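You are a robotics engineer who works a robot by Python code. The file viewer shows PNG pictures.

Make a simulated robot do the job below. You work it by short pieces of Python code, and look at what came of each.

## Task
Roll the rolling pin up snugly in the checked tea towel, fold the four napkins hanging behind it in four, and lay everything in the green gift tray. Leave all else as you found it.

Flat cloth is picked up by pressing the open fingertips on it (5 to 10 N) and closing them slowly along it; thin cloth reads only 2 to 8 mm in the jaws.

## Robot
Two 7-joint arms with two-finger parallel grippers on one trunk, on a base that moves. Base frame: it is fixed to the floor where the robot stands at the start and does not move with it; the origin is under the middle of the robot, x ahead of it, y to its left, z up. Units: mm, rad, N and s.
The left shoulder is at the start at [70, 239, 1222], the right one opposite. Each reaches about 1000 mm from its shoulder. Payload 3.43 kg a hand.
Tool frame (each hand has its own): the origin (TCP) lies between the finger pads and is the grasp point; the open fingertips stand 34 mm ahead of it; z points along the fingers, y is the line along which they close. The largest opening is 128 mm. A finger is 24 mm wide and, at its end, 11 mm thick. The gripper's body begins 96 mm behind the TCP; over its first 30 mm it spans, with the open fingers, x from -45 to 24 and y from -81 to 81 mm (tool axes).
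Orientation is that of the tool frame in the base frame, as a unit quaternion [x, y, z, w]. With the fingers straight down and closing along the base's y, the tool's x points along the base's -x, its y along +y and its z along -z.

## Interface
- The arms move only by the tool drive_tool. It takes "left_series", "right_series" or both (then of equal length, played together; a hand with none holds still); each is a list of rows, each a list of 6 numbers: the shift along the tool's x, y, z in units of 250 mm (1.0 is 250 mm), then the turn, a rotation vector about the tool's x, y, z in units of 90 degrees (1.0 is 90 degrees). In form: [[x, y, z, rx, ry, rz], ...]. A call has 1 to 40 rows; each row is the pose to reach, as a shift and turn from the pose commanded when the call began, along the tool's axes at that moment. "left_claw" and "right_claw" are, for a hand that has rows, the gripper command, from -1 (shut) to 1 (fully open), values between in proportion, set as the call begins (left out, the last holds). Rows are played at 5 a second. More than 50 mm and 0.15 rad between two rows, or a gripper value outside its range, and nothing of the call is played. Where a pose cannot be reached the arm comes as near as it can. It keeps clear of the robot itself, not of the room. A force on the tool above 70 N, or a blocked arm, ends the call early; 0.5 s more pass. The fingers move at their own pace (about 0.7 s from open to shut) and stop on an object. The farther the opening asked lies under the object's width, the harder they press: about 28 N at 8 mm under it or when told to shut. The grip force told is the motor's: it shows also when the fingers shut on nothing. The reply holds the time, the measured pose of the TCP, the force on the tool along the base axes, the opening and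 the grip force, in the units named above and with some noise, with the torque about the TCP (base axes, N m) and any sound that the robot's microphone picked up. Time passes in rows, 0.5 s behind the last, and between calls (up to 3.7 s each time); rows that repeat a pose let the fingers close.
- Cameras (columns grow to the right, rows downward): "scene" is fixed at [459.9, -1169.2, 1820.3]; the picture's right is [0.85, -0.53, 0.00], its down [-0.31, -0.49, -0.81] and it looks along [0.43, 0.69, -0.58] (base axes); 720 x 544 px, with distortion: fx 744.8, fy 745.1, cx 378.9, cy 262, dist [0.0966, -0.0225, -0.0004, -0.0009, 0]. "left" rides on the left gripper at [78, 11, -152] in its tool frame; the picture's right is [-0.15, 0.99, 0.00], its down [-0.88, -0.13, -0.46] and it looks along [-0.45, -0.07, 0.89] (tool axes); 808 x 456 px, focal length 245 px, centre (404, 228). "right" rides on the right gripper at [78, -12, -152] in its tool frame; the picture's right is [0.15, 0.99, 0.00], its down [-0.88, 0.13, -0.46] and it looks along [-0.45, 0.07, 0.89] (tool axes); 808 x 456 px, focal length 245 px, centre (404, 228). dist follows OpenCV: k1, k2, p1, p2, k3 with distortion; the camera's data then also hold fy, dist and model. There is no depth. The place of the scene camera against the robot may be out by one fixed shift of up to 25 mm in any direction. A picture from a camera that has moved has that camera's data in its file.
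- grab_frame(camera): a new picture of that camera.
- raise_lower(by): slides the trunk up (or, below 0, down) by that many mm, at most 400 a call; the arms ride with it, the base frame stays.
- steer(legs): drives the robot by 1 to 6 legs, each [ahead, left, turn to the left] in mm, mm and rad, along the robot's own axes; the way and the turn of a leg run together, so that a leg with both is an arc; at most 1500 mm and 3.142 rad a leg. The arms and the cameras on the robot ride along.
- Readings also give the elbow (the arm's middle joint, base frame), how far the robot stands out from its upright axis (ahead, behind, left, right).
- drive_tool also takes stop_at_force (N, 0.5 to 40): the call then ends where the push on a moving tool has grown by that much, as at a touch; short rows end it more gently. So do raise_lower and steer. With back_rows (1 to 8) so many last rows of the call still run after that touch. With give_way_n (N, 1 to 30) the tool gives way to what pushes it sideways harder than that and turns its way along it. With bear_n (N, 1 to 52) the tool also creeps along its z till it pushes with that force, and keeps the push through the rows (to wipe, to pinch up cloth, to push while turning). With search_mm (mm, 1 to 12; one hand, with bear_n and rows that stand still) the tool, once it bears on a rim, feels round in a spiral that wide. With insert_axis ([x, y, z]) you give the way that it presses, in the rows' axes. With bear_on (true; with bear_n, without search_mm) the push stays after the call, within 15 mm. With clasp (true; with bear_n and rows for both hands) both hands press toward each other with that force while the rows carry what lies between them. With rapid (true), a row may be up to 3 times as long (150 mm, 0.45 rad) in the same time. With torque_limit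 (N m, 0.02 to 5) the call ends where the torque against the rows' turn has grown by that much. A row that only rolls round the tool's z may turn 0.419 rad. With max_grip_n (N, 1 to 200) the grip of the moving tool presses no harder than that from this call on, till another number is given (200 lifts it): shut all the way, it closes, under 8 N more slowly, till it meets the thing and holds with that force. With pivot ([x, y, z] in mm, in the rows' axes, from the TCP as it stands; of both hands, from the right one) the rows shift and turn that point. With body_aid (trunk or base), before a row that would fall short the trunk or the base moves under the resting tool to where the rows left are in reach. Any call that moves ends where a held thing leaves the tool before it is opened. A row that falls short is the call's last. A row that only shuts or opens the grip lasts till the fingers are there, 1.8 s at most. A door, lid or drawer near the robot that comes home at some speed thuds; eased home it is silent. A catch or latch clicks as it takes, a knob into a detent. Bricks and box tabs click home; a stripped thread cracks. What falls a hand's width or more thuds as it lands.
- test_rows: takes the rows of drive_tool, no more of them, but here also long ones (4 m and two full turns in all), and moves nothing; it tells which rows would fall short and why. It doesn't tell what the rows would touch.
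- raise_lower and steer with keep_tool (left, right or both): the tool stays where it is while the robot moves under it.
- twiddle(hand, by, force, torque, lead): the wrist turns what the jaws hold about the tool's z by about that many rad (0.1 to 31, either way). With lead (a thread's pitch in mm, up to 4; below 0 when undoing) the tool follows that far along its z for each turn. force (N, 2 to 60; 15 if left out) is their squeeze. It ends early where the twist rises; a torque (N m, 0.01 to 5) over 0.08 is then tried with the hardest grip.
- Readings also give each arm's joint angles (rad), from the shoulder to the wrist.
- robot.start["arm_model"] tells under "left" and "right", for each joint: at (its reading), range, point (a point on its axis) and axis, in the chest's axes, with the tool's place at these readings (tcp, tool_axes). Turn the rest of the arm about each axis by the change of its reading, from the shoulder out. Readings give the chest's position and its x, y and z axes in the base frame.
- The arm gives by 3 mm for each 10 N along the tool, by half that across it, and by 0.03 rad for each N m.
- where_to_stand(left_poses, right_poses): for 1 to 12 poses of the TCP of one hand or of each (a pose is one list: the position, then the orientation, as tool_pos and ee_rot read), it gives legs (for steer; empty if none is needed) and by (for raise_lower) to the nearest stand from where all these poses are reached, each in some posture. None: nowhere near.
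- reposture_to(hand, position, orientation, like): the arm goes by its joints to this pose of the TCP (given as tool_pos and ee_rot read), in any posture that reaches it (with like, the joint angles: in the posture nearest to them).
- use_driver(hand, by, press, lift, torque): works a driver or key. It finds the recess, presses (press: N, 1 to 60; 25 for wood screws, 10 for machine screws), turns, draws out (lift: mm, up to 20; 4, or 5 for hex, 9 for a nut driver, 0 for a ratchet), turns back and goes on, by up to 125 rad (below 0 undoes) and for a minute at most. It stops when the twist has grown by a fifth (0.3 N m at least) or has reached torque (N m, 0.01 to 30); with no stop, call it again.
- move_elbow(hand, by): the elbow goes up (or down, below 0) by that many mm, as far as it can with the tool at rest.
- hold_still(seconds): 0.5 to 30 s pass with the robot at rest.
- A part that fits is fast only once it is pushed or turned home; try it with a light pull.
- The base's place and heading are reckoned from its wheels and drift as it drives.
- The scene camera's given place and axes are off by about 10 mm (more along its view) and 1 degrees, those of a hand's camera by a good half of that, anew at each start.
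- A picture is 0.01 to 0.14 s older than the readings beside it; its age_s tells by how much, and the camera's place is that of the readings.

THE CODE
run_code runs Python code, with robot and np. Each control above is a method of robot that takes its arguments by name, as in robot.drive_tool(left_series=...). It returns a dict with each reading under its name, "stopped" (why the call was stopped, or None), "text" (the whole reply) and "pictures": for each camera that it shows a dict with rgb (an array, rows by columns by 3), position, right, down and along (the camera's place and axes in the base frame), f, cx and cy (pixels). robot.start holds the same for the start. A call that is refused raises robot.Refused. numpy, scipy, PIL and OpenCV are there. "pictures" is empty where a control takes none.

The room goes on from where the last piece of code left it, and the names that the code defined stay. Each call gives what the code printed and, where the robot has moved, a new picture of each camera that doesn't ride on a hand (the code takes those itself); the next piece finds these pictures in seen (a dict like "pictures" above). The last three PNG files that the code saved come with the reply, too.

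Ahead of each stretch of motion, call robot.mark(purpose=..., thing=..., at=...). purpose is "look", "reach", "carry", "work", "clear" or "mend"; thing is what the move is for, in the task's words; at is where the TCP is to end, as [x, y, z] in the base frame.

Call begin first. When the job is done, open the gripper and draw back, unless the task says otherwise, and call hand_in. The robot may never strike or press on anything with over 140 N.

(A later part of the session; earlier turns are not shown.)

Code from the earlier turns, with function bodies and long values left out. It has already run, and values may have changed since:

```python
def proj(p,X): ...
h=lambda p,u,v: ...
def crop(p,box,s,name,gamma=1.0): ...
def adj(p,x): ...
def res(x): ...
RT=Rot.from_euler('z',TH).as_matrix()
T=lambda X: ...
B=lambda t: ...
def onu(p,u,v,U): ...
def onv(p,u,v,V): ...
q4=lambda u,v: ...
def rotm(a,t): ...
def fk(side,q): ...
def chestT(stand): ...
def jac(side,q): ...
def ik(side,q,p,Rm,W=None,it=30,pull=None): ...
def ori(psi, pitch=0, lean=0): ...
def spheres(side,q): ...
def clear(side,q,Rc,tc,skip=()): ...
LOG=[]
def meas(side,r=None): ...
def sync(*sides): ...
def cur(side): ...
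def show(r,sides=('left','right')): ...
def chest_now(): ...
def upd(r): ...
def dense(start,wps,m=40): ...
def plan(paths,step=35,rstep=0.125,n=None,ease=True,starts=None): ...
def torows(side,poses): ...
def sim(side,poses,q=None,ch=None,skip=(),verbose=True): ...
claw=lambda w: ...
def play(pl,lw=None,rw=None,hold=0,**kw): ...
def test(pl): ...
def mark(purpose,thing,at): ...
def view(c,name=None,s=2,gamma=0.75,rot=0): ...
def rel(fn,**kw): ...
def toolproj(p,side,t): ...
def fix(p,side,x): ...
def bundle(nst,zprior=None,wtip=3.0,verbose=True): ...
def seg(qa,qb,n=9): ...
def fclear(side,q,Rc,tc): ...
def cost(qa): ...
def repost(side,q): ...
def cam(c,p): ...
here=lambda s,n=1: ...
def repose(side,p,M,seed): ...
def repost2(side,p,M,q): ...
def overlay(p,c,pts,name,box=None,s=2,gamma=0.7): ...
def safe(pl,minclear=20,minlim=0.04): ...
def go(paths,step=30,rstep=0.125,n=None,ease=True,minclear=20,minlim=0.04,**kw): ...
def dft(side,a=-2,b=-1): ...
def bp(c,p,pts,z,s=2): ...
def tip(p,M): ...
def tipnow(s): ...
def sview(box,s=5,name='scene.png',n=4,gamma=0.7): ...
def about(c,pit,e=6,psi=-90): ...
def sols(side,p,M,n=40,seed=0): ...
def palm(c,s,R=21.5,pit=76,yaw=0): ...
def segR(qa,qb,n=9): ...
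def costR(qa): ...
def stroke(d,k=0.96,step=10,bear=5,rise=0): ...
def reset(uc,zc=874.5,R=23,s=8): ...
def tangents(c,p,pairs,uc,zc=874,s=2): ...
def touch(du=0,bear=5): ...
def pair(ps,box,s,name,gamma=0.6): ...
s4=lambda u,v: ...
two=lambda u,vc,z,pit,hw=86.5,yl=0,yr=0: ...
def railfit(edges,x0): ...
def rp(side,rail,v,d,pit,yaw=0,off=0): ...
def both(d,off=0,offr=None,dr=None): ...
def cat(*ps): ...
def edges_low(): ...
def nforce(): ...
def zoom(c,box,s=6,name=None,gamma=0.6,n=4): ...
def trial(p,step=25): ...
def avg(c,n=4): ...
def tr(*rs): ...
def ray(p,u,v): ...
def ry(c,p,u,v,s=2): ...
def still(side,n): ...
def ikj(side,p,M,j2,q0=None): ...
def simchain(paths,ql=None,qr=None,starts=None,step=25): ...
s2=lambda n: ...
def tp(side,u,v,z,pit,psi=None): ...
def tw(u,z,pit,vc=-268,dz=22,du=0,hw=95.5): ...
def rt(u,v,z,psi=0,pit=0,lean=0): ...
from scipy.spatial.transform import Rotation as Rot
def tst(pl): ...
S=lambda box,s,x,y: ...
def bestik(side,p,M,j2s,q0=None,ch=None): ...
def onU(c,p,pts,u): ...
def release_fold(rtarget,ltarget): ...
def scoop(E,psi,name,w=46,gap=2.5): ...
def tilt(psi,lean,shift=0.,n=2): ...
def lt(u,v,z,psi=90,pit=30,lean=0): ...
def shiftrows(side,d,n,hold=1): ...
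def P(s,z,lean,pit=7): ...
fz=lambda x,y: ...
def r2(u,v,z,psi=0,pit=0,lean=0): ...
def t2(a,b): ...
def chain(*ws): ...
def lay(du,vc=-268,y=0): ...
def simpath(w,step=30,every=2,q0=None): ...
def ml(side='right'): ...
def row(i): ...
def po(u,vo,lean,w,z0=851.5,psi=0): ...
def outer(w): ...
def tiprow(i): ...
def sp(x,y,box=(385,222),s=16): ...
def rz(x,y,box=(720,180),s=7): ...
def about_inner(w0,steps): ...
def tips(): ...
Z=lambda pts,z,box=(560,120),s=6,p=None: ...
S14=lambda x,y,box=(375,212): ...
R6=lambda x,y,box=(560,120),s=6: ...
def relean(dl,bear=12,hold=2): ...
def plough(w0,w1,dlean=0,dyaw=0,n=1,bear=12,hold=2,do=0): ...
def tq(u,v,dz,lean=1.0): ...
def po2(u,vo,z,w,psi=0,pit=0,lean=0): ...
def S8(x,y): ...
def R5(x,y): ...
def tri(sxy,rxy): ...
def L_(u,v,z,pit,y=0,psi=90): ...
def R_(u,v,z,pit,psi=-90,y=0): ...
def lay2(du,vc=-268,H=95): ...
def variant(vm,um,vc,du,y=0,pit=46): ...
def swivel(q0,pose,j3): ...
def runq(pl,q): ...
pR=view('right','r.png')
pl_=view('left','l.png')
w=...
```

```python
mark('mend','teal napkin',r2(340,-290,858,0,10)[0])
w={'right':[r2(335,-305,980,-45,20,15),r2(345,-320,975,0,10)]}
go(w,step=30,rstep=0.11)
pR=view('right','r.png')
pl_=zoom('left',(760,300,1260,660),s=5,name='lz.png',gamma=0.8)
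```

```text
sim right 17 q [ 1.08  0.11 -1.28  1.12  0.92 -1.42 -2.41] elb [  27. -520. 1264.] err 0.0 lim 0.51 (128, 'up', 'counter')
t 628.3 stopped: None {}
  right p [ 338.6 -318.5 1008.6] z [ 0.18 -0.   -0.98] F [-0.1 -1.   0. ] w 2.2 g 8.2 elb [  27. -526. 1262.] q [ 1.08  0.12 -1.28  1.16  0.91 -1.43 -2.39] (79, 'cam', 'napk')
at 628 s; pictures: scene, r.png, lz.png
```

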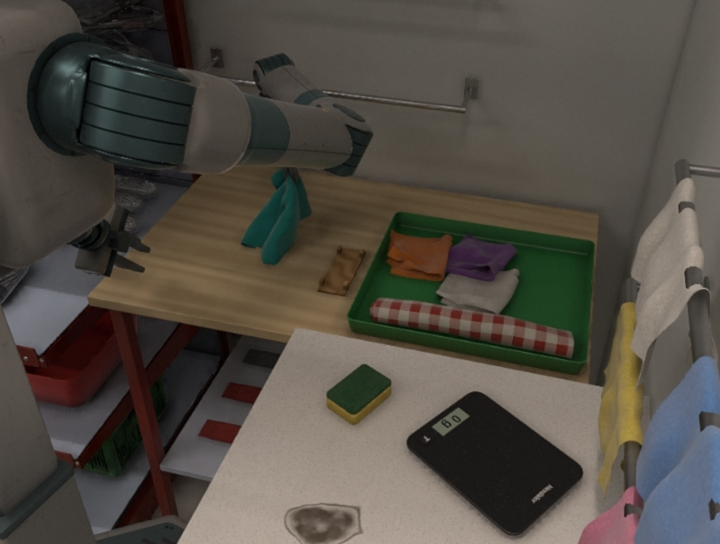

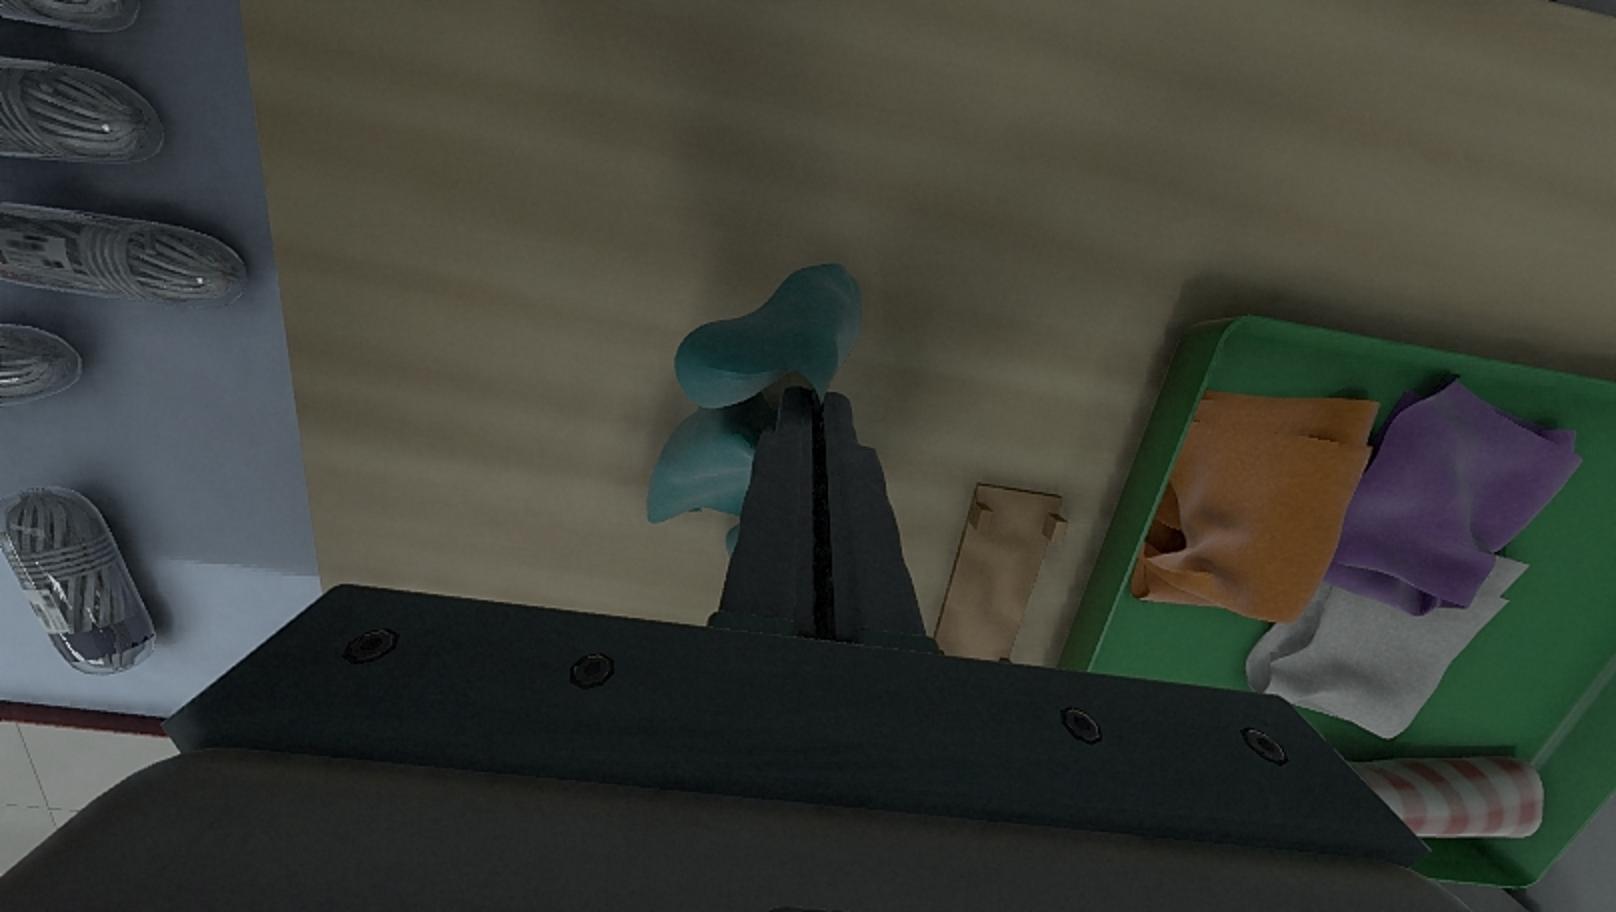

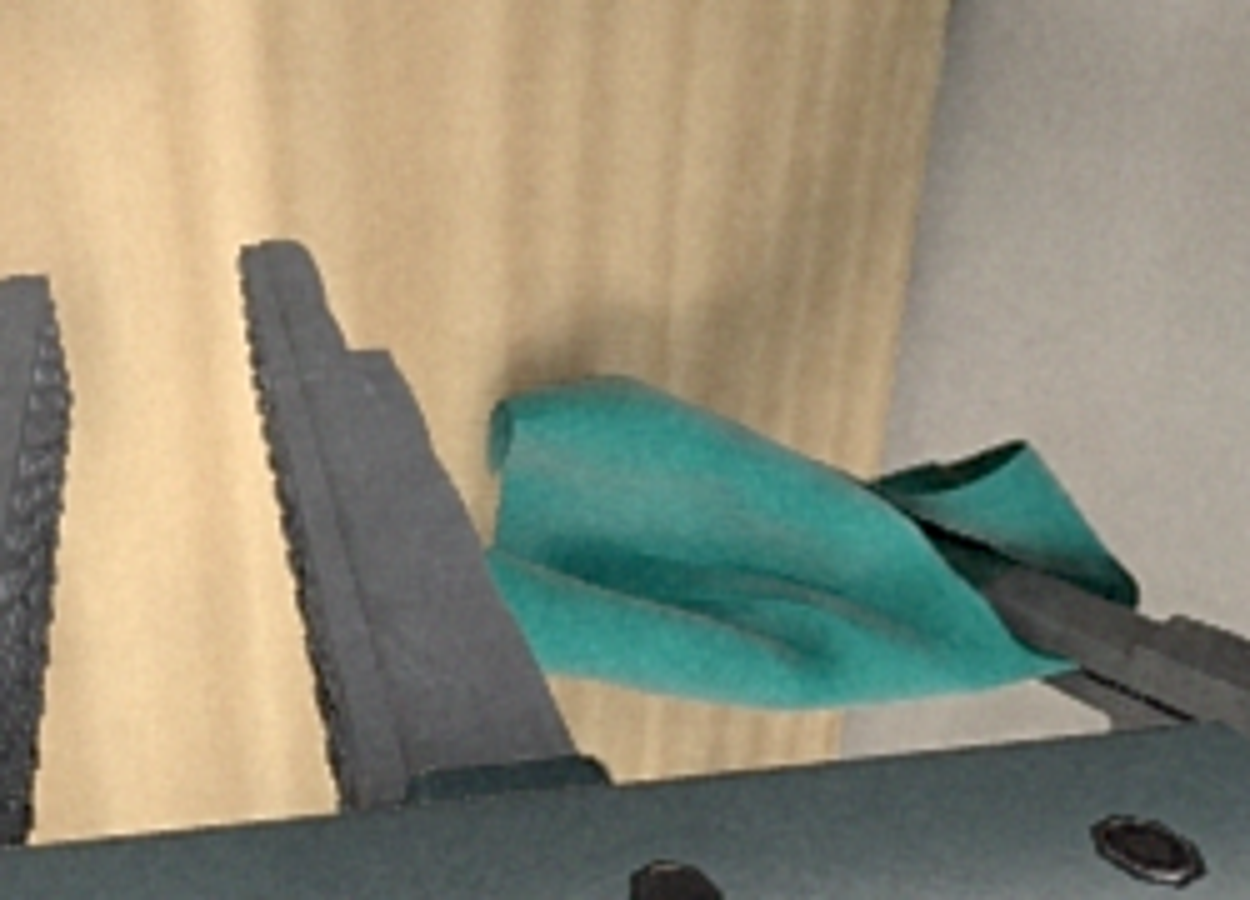

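```python
ps=sview((225,155,335,275),s=10,name='scene.png',n=8)
pz=zoom('right',(600,220,960,600),s=6,name='rz.png',gamma=0.6)
```

```text
at 628 s; pictures: scene.png, rz.png
```

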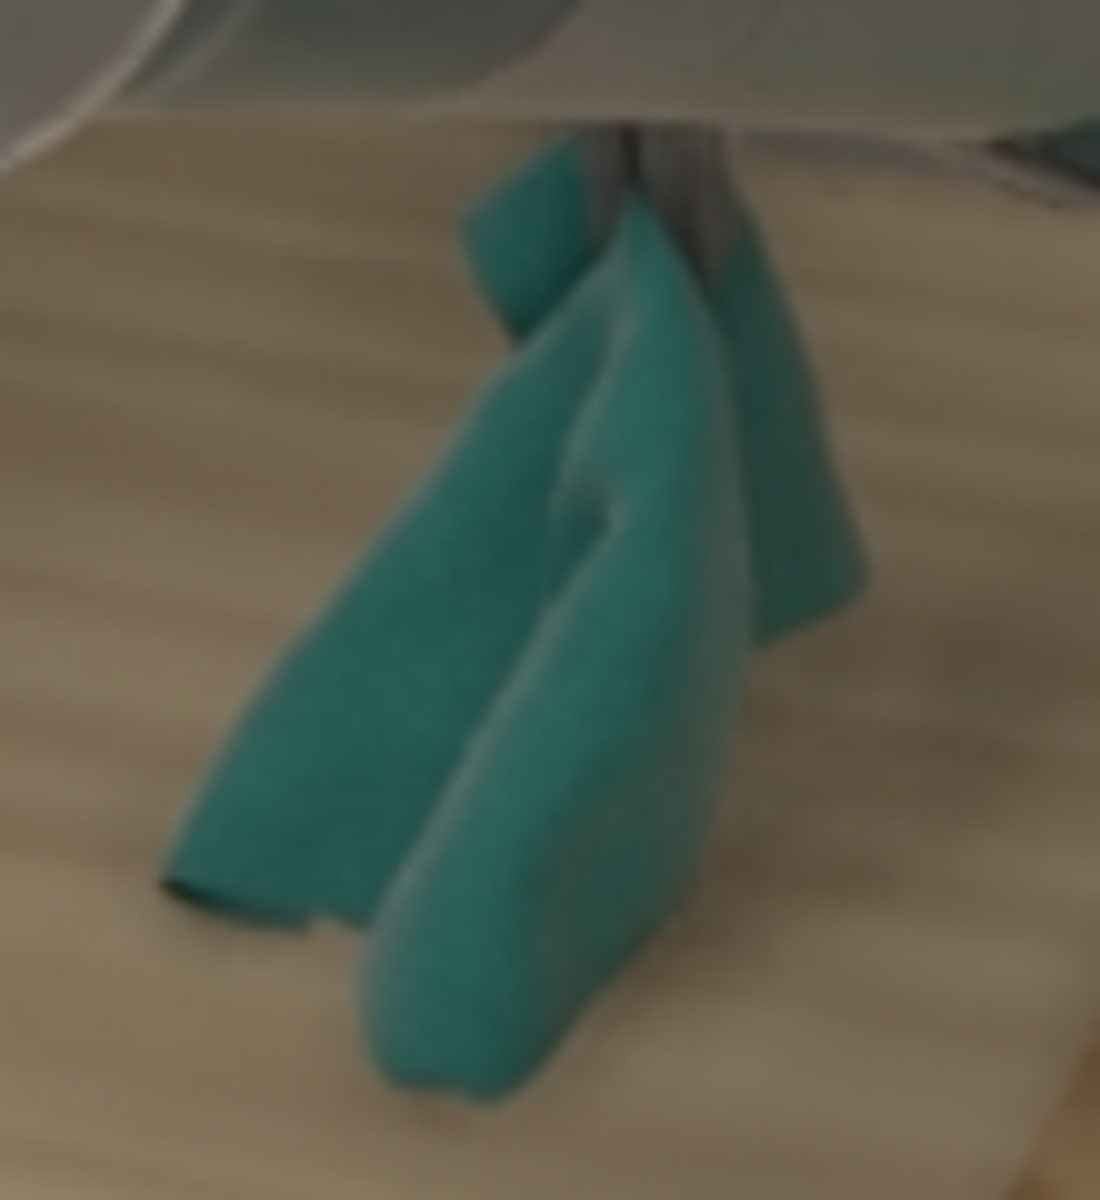

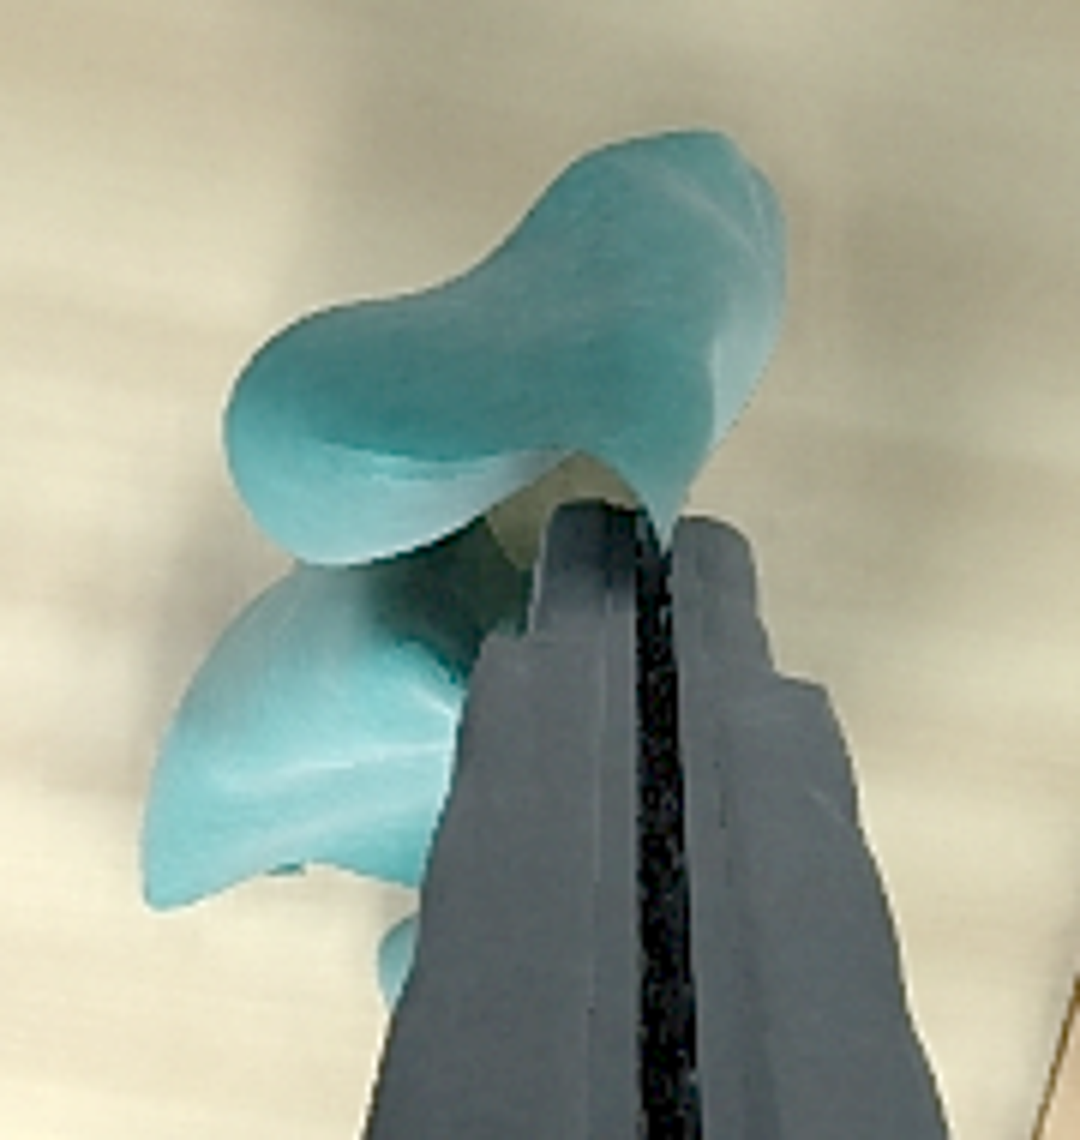

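```python
w={'right':[r2(300,-300,1050,0,20),r2(290,-290,1135,0,30)]}
go(w,step=22)
ps=sview((195,120,335,275),s=8,name='scene.png',n=8)
pR=view('right','r.png')
pl_=zoom('left',(760,300,1460,700),s=4,name='lz.png',gamma=0.8)
```

```text
sim right 9 q [ 1.13  0.27 -1.26  1.84  0.71 -1.64 -2.  ] elb [  16. -588. 1290.] err 0.0 lim 0.37 (219, 'cam', 'wall')
t 630.7 stopped: None {}
  right p [ 272.7 -289.3 1164. ] z [ 0.5   0.   -0.87] F [ 0.4 -2.   0.3] w 2.2 g 7.7 elb [  16. -588. 1285.] q [ 1.12  0.26 -1.25  1.86  0.7  -1.66 -2.  ] (206, 'cam', 'napk')
at 632 s; pictures: scene, scene.png, r.png, lz.png
```

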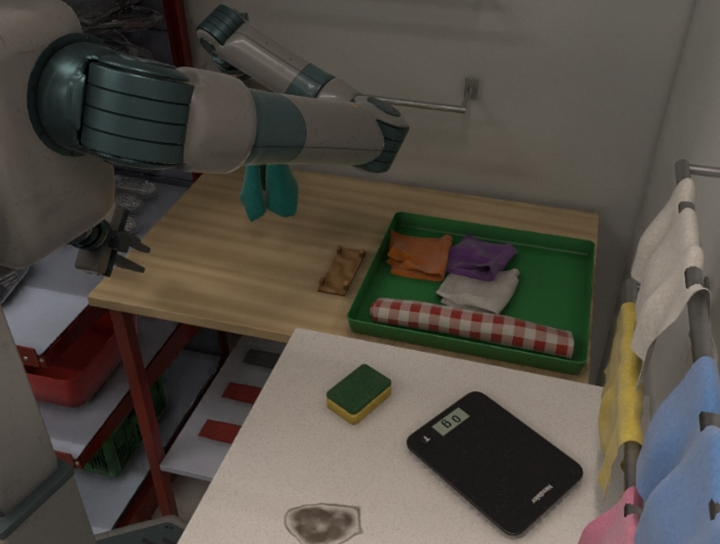

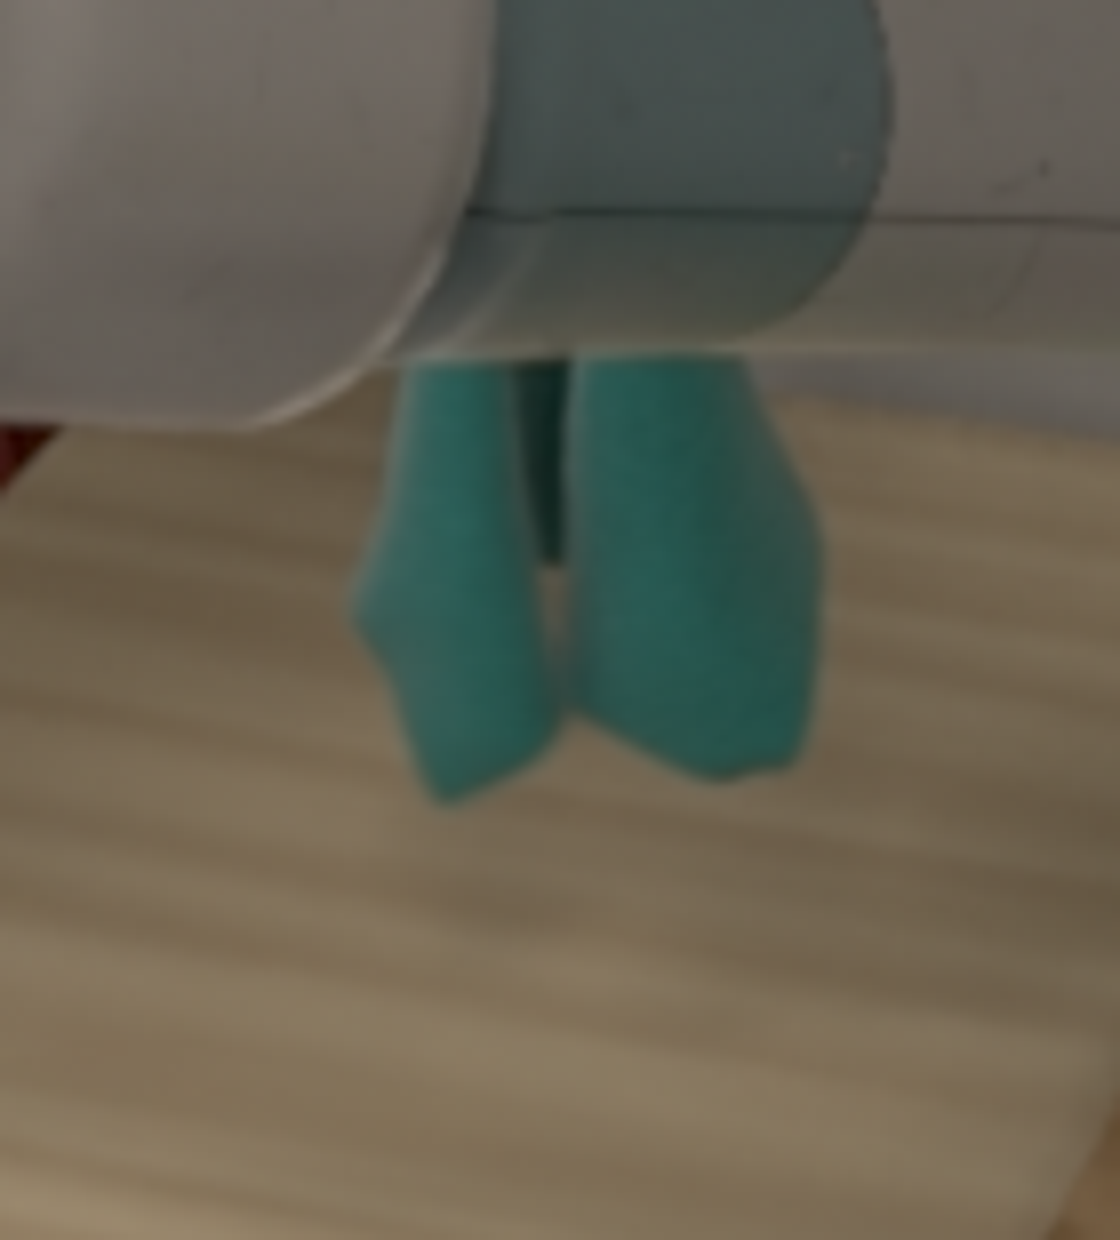

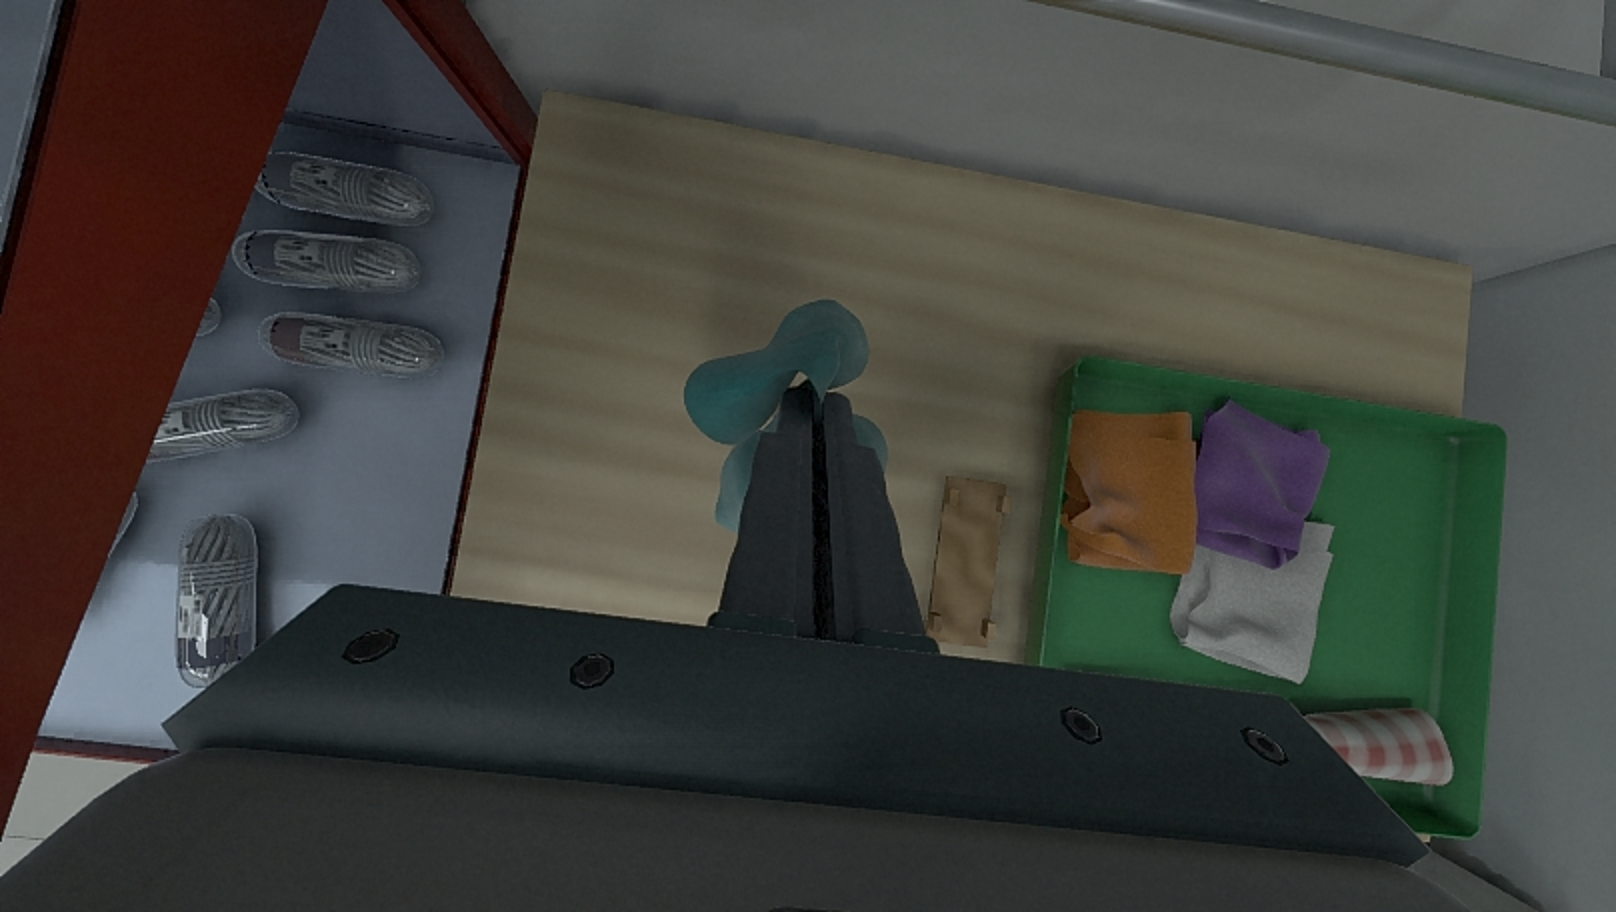

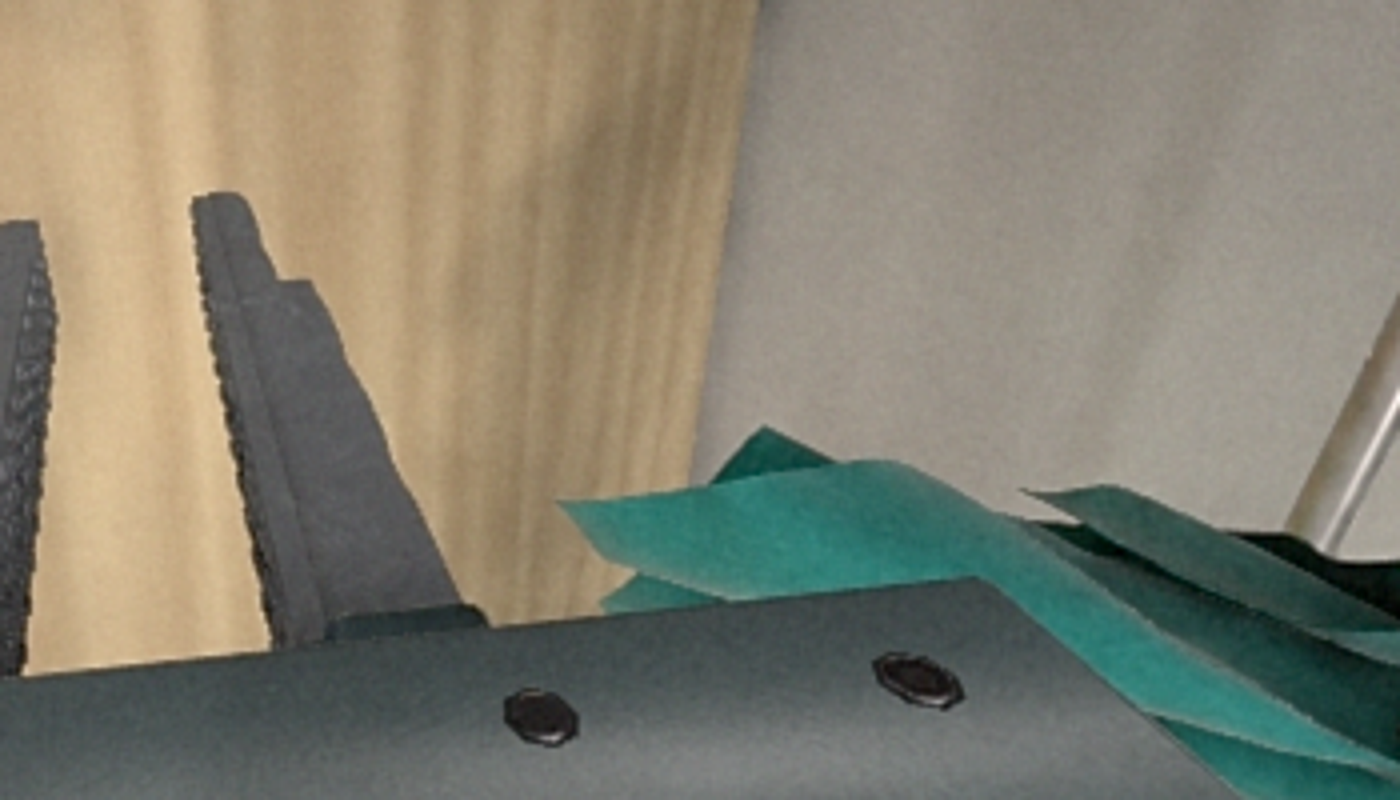

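```python
def S8(x,y): return sp(x,y,(195,120),8)
def L4(x,y): return (760+x/2,300+y/2)
def tri(sxy,lxy): return tr(ry('scene',ps,*S8(*sxy),s=1),ry('left',pl_,*L4(*lxy)))
print('A',tri((445,806),(557,500)))
print('A edge right',tri((555,735),(605,558)),tri((555,735),(730,598)))
print('left flute',tri((352,605),(890,462)))
print('B?',tri((720,783),(603,608)),tri((795,765),(603,608)),tri((572,712),(635,575)),tri((720,783),(635,575)))
print('dark',tri((552,565),(765,428)),tri((352,605),(765,428)))
```

```text
A (array([ 218. , -267.8,  939.3]), [1.3, 1.3])
A edge right (array([ 231.9, -295.3,  954.9]), [4.0, 4.0]) (array([ 227.2, -297.1,  979.6]), [14.3, 14.3])
left flute (array([ 237.5, -234.9, 1007.1]), [17.9, 17.9])
B? (array([ 245.3, -336.1,  945. ]), [1.5, 1.5]) (array([ 262. , -351.1,  940.5]), [0.7, 0.7]) (array([ 234.1, -300. ,  963.5]), [2.5, 2.5]) (array([ 259.4, -330. ,  943.1]), [8.2, 8.2])
dark (array([ 299.8, -267.7,  972.3]), [2.9, 2.9]) (array([ 246.2, -233.3,  985.8]), [3.7, 3.7])
at 632 s; pictures: none, as the robot has not moved
```

```python
def l2(u,v,z,yaw=0,pit=45,roll=0):
    M=Rot.from_euler('z',yaw,degrees=True).as_matrix()@ori(90,pit,0)@Rot.from_euler('z',roll,degrees=True).as_matrix()
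    return (np.array([u,v,z],float)-34*M[:,2],M)
def r3(u,v,z,yaw=0,pit=45,roll=0):
    M=Rot.from_euler('z',yaw,degrees=True).as_matrix()@ori(-90,pit,0)@Rot.from_euler('z',roll,degrees=True).as_matrix()
    return (np.array([u,v,z],float)-34*M[:,2],M)
for yaw,pit in [(-15,88),(-25,88),(-15,78)]:
    w={'left':[l2(110,-195,955,yaw/2,65),l2(185,-259,964,yaw,pit),l2(244,-275,964,yaw,pit)]}
    print(yaw,pit);safe(plan(w,step=30))
```

```text
-15 88
 sim left 11 q [-0.01  0.11 -0.74  1.58 -1.52 -0.7   0.07] elb [-209.   67. 1029.] err 0.0 lim 0.21 (27, 'body', 'table')
-25 88
 sim left 11 q [-0.03  0.18 -0.68  1.63 -1.52 -0.48  0.1 ] elb [-208.  100. 1032.] err 0.0 lim 0.21 (27, 'body', 'table')
-15 78
 sim left 10 q [-0.01  0.11 -0.72  1.72 -1.1  -0.75 -0.34] elb [-207.   69. 1029.] err 0.0 lim 0.21 (55, 'body', 'table')
at 632 s; pictures: scene
```

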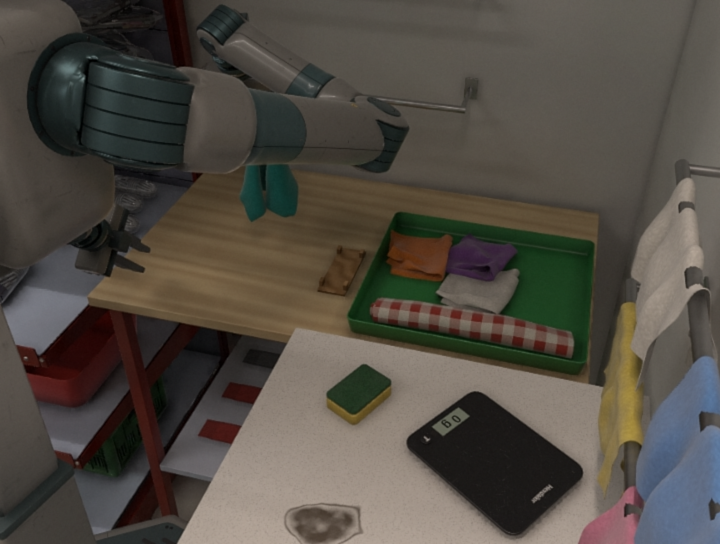

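```python
mark('mend','teal napkin',l2(244,-275,964,-15,88)[0])
go({'left':[l2(110,-195,955,-7,65),l2(190,-260,964,-15,88)]},step=30,lw=60)
ps=sview((195,140,335,275),s=8,name='scene.png',n=8)
pl_=view('left','l.png')
pz=zoom('left',(600,260,1100,660),s=5,name='lz.png',gamma=0.8)
```

```text
sim left 9 q [-0.11  0.15 -0.78  1.68 -1.57 -0.75  0.07] elb [-248.   92. 1031.] err 0.0 lim 0.21 (27, 'body', 'table')
t 634.3 stopped: None {}
  left p [ 158.  -253.5  963.5] z [ 0.97 -0.25 -0.03] F [-0.4  0.3 -1.3] w 59.8 g 0.1 elb [-245.   93. 1031.] q [-0.1   0.16 -0.8   1.68 -1.58 -0.78  0.08] (28, 'body', 'table')
at 635 s; pictures: scene, scene.png, l.png, lz.png
```

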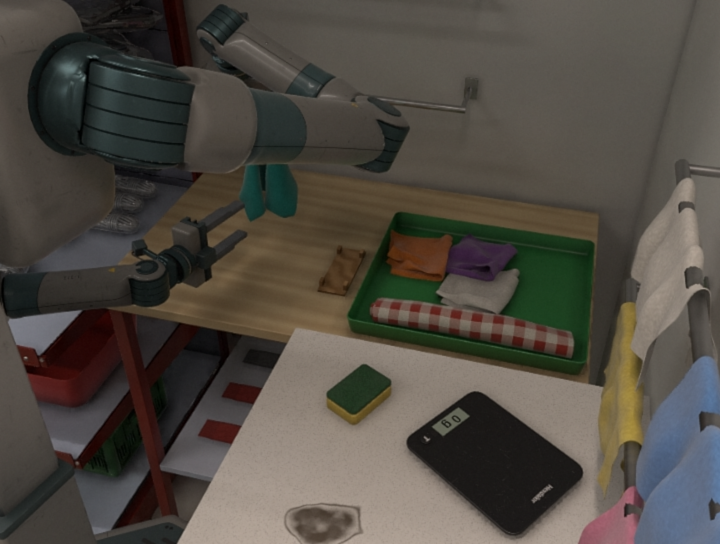

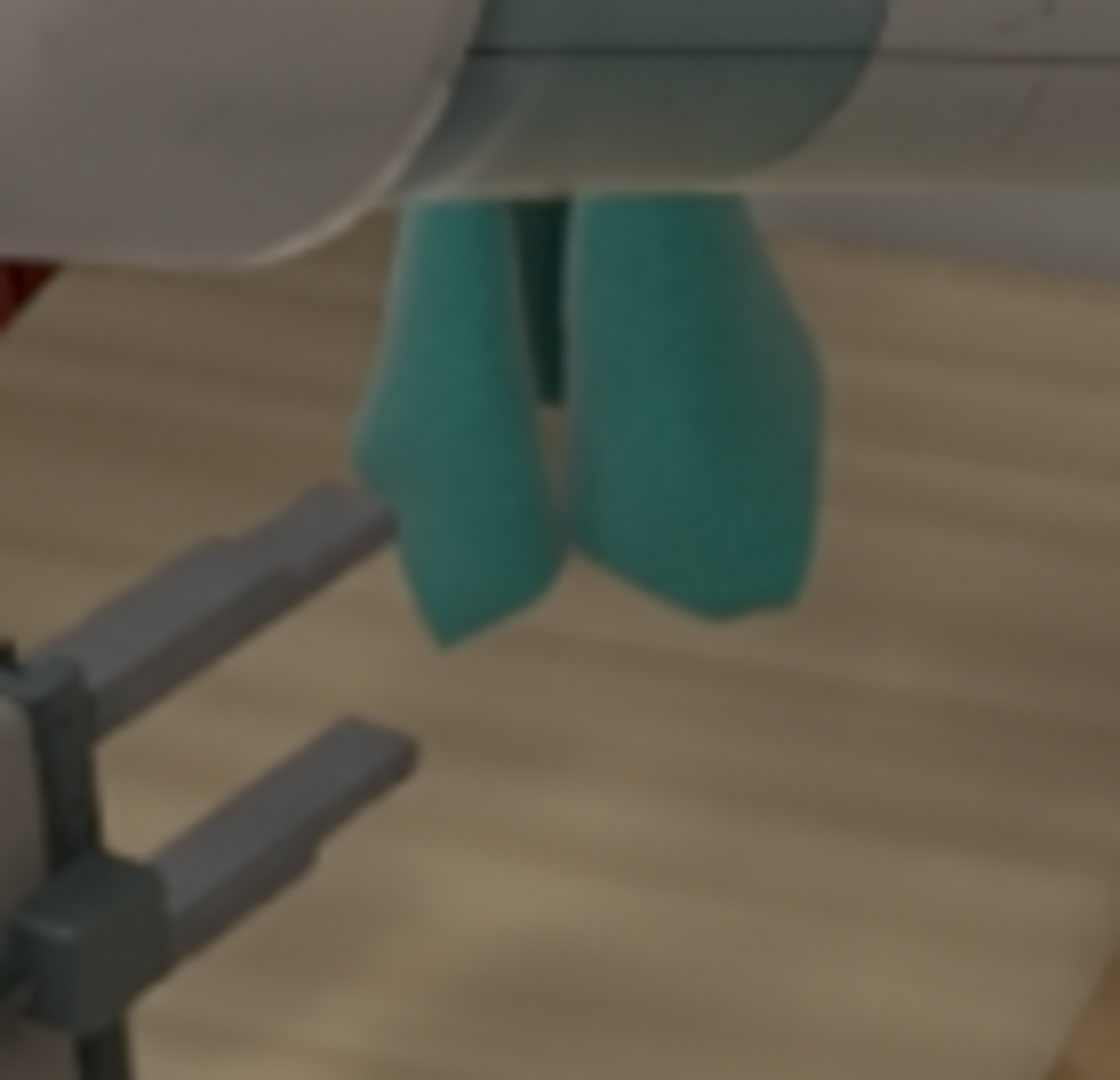

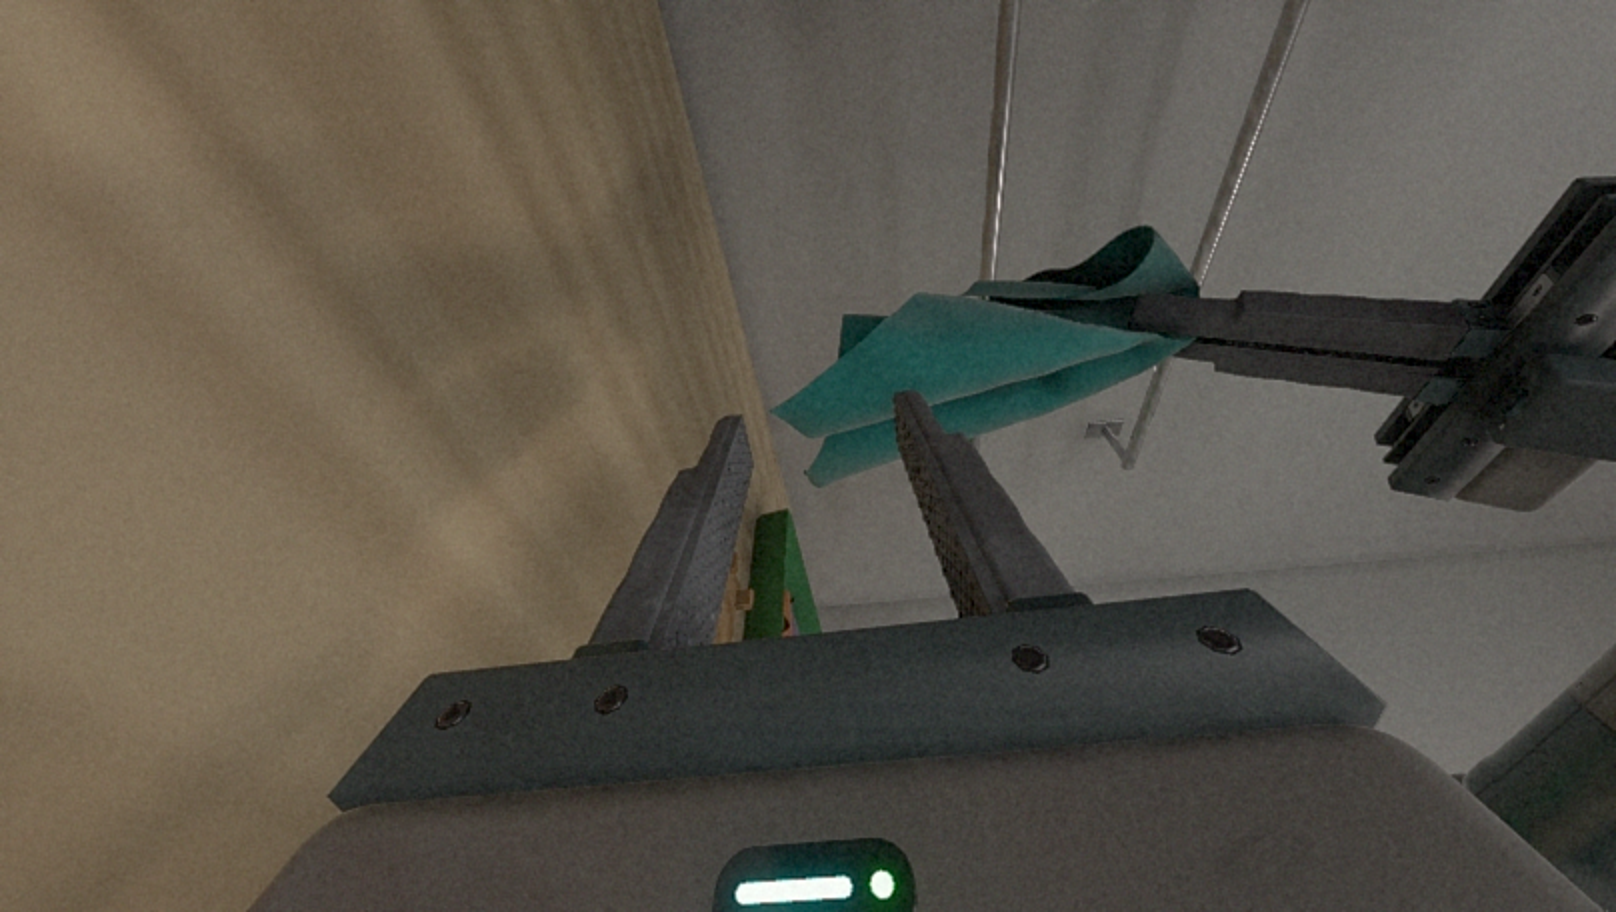

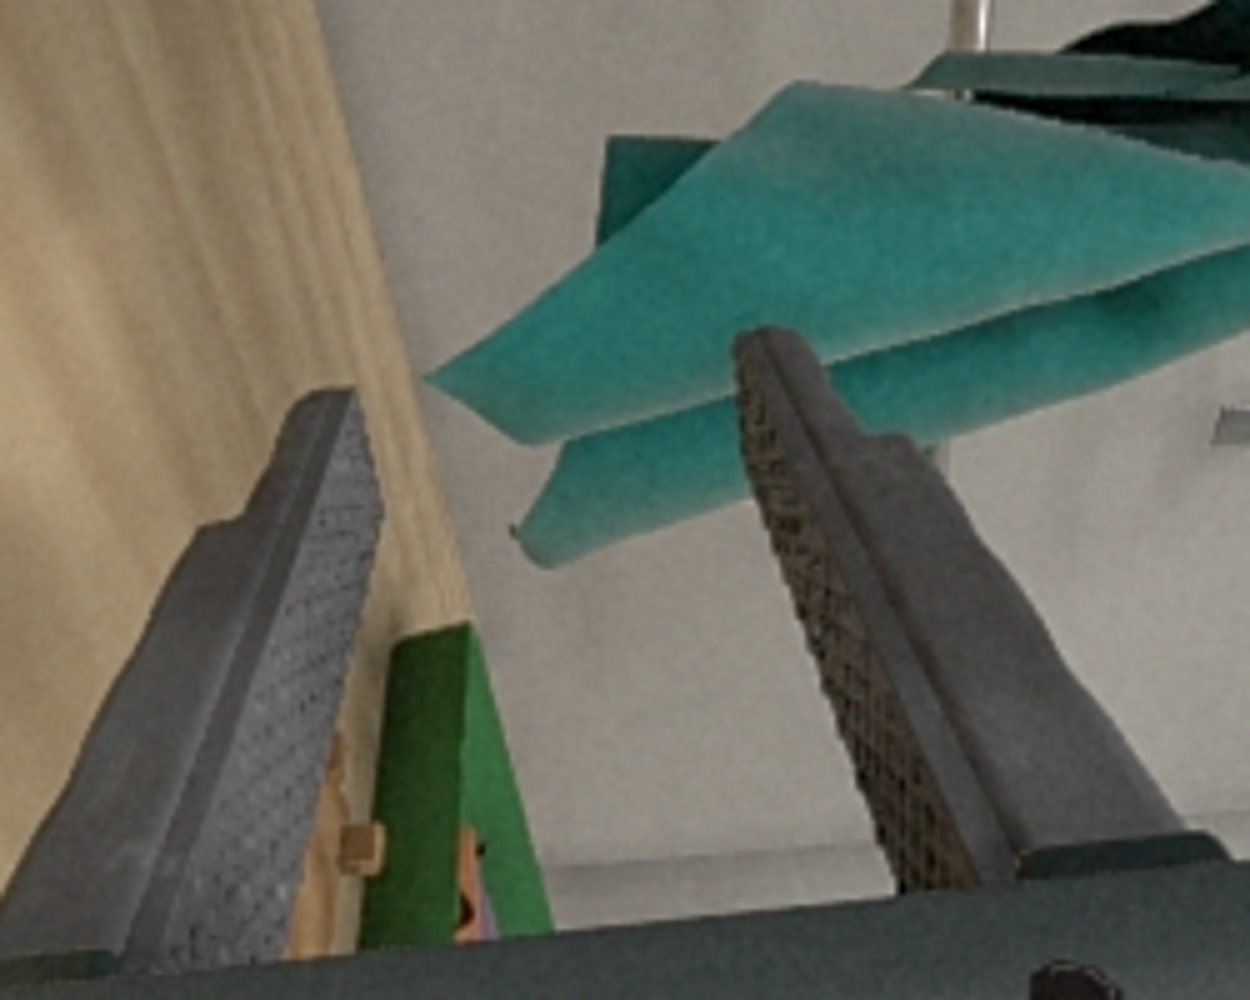

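```python
def S8(x,y): return sp(x,y,(195,140),8)
def L5(x,y): return (600+x*2/5,260+y*2/5)
def tri(sxy,lxy): return tr(ry('scene',ps,*S8(*sxy),s=1),ry('left',pz,*L5(*lxy)))
print('A',tri((445,650),(424,379)))
print('E1',tri((555,580),(525,443)))
print('flute',tri((352,460),(797,83)))
print('B?',tri((720,622),(512,530)),tri((795,605),(550,570)))
print('dark',tri((552,405),(608,137)))
print('upper tip',tri((325,487),(770,328)),'lower tip',tri((352,718),(355,388)))
pp,M=T(meas('left')[0]),RT.T@meas('left')[1]
print('true upper-left-top',(pp+34*M[:,2]+12*M[:,0]+38*M[:,1]).round(1),(pp+34*M[:,2]+12*M[:,0]-30*M[:,1]).round(1),M[:,1])
print('scene pos',T(ps['position']))
```

```text
A (array([ 217.7, -268.1,  938.5]), [1.1, 1.1])
E1 (array([ 231.6, -296.1,  954.9]), [3.1, 3.1])
flute (array([ 228.1, -235.4,  999.7]), [12.6, 12.6])
B? (array([ 245.8, -335.8,  943.3]), [0.1, 0.1]) (array([ 250.7, -355.8,  949.5]), [0.4, 0.4])
dark (array([ 298.1, -267.1,  973.9]), [3.9, 3.9])
upper tip (array([ 195.6, -250.9,  999.9]), [1.2, 1.2]) lower tip (array([ 192.7, -251.1,  931.1]), [0.1, 0.1])
true upper-left-top [ 195.  -250.7 1000.4] [ 193.  -250.3  932.5] [ 0.02976499 -0.00599061  0.99953897]
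scene pos [-989.17672709 -885.83054982 1820.3       ]
at 635 s; pictures: none, as the robot has not moved
```

```python
def edge_pt(sray,c,p,a,b):
    o1,d1=ry(c,p,*a);o2,d2=ry(c,p,*b);n=np.cross(d1,d2);o,d=sray
    return (o+d*((o1-o)@n)/(d@n)).round(1)
for s_ in [(422,595),(400,540),(385,490),(355,462)]:
    print(s_,edge_pt(ry('scene',ps,*S8(*s_),s=1),'left',pz,L5(424,379),L5(640,212)))
for s_ in [(490,622),(535,598)]:
    print(s_,edge_pt(ry('scene',ps,*S8(*s_),s=1),'left',pz,L5(424,379),L5(515,438)))
```

```text
(422, 595) [ 222.2 -260.9  953.3]
(400, 540) [ 226.4 -254.3  967. ]
(385, 490) [ 231.3 -249.2  978.8]
(355, 462) [ 229.4 -242.4  987.5]
(490, 622) [ 213.8 -283.9  954. ]
(535, 598) [ 217.6 -295.8  961.3]
at 635 s; pictures: none, as the robot has not moved
```

```python
def grabA(A,yaw,pit,ins,gap,w):
    p_,M=l2(0,0,0,yaw,pit);up=M[:,1]*np.sign(M[2,1])
    t=np.array(A)+ins*M[:,2]+(w/2-gap)*up
    return (t-34*M[:,2],M)
A1=(217.7,-268.1,938.5+45)
for pit in (104,110):
    g0=grabA(A1,-12,pit,-15,8,60);g1=grabA(A1,-12,pit,32,4,60)
    w={'left':[g0,g1],'right':[r2(290,-290,1180,0,30)]*2}
    print(pit,(g1[0]+34*g1[1][:,2]).round(0));safe(plan(w,step=20))
```

```text
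104 [ 242. -273. 1016.]
 sim left 6 q [ 0.06  0.12 -0.84  1.48 -1.87 -0.92  0.39] elb [-181.   64. 1032.] err 0.0 lim 0.53 (23, 'body', 'table')
 sim right 6 q [ 1.18  0.25 -1.21  1.86  0.77 -1.72 -2.01] elb [  26. -585. 1310.] err 0.0 lim 0.29 (252, 'up', 'rwall')
110 [ 238. -273. 1019.]
 sim left 7 q [ 0.1   0.12 -0.89  1.37 -1.99 -1.03  0.52] elb [-167.   60. 1034.] err 0.0 lim 0.53 (7, 'body', 'table')
 sim right 7 q [ 1.18  0.25 -1.21  1.86  0.77 -1.72 -2.01] elb [  26. -585. 1311.] err 0.0 lim 0.29 (252, 'up', 'rwall')
at 635 s; pictures: scene
```

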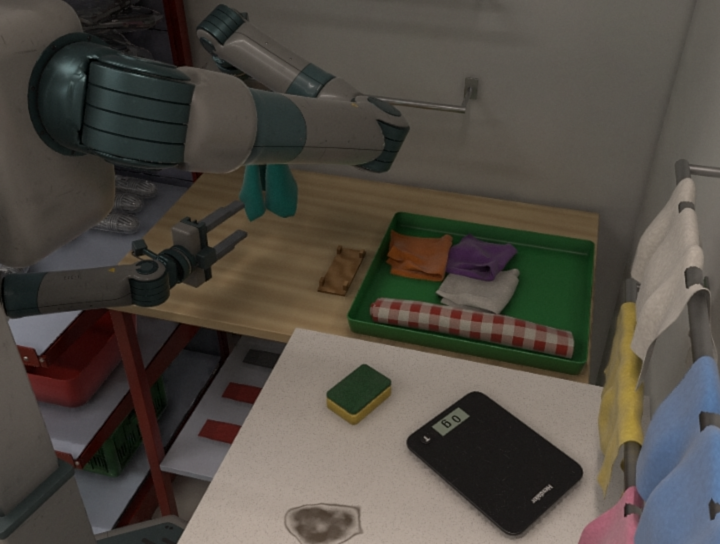

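```python
A1=(217.7,-268.1,938.5+65)
g0=grabA(A1,-12,110,-8,10,60)
go({'left':[g0],'right':[r2(290,-290,1200,0,30)]},step=16,minclear=15)
ps=sview((195,120,335,255),s=8,name='scene.png',n=8)
pz=zoom('left',(600,260,1100,660),s=5,name='lz.png',gamma=0.8)
```

```text
sim left 6 q [ 0.04  0.15 -0.91  1.44 -2.   -1.06  0.49] elb [-190.   74. 1032.] err 0.0 lim 0.55 (26, 'body', 'table')
 sim right 6 q [ 1.21  0.25 -1.19  1.86  0.8  -1.74 -2.01] elb [  31. -584. 1322.] err 0.0 lim 0.26 (251, 'body', 'brB')
t 637.1 stopped: None {}
  left p [ 173.6 -260.1 1006.9] z [ 0.92 -0.19  0.35] F [-0.6  0.7 -1.4] w 59.8 g 0.0 elb [-189.   73. 1032.] q [ 0.04  0.15 -0.92  1.44 -2.01 -1.07  0.49] (28, 'body', 'table')
  right p [ 272.3 -289.5 1229.2] z [ 0.5   0.   -0.87] F [-0.3 -1.4  0.4] w 2.2 g 8.5 elb [  32. -584. 1320.] q [ 1.21  0.25 -1.18  1.88  0.79 -1.76 -2.  ] (209, 'cam', 'napk')
at 638 s; pictures: scene, scene.png, lz.png
```

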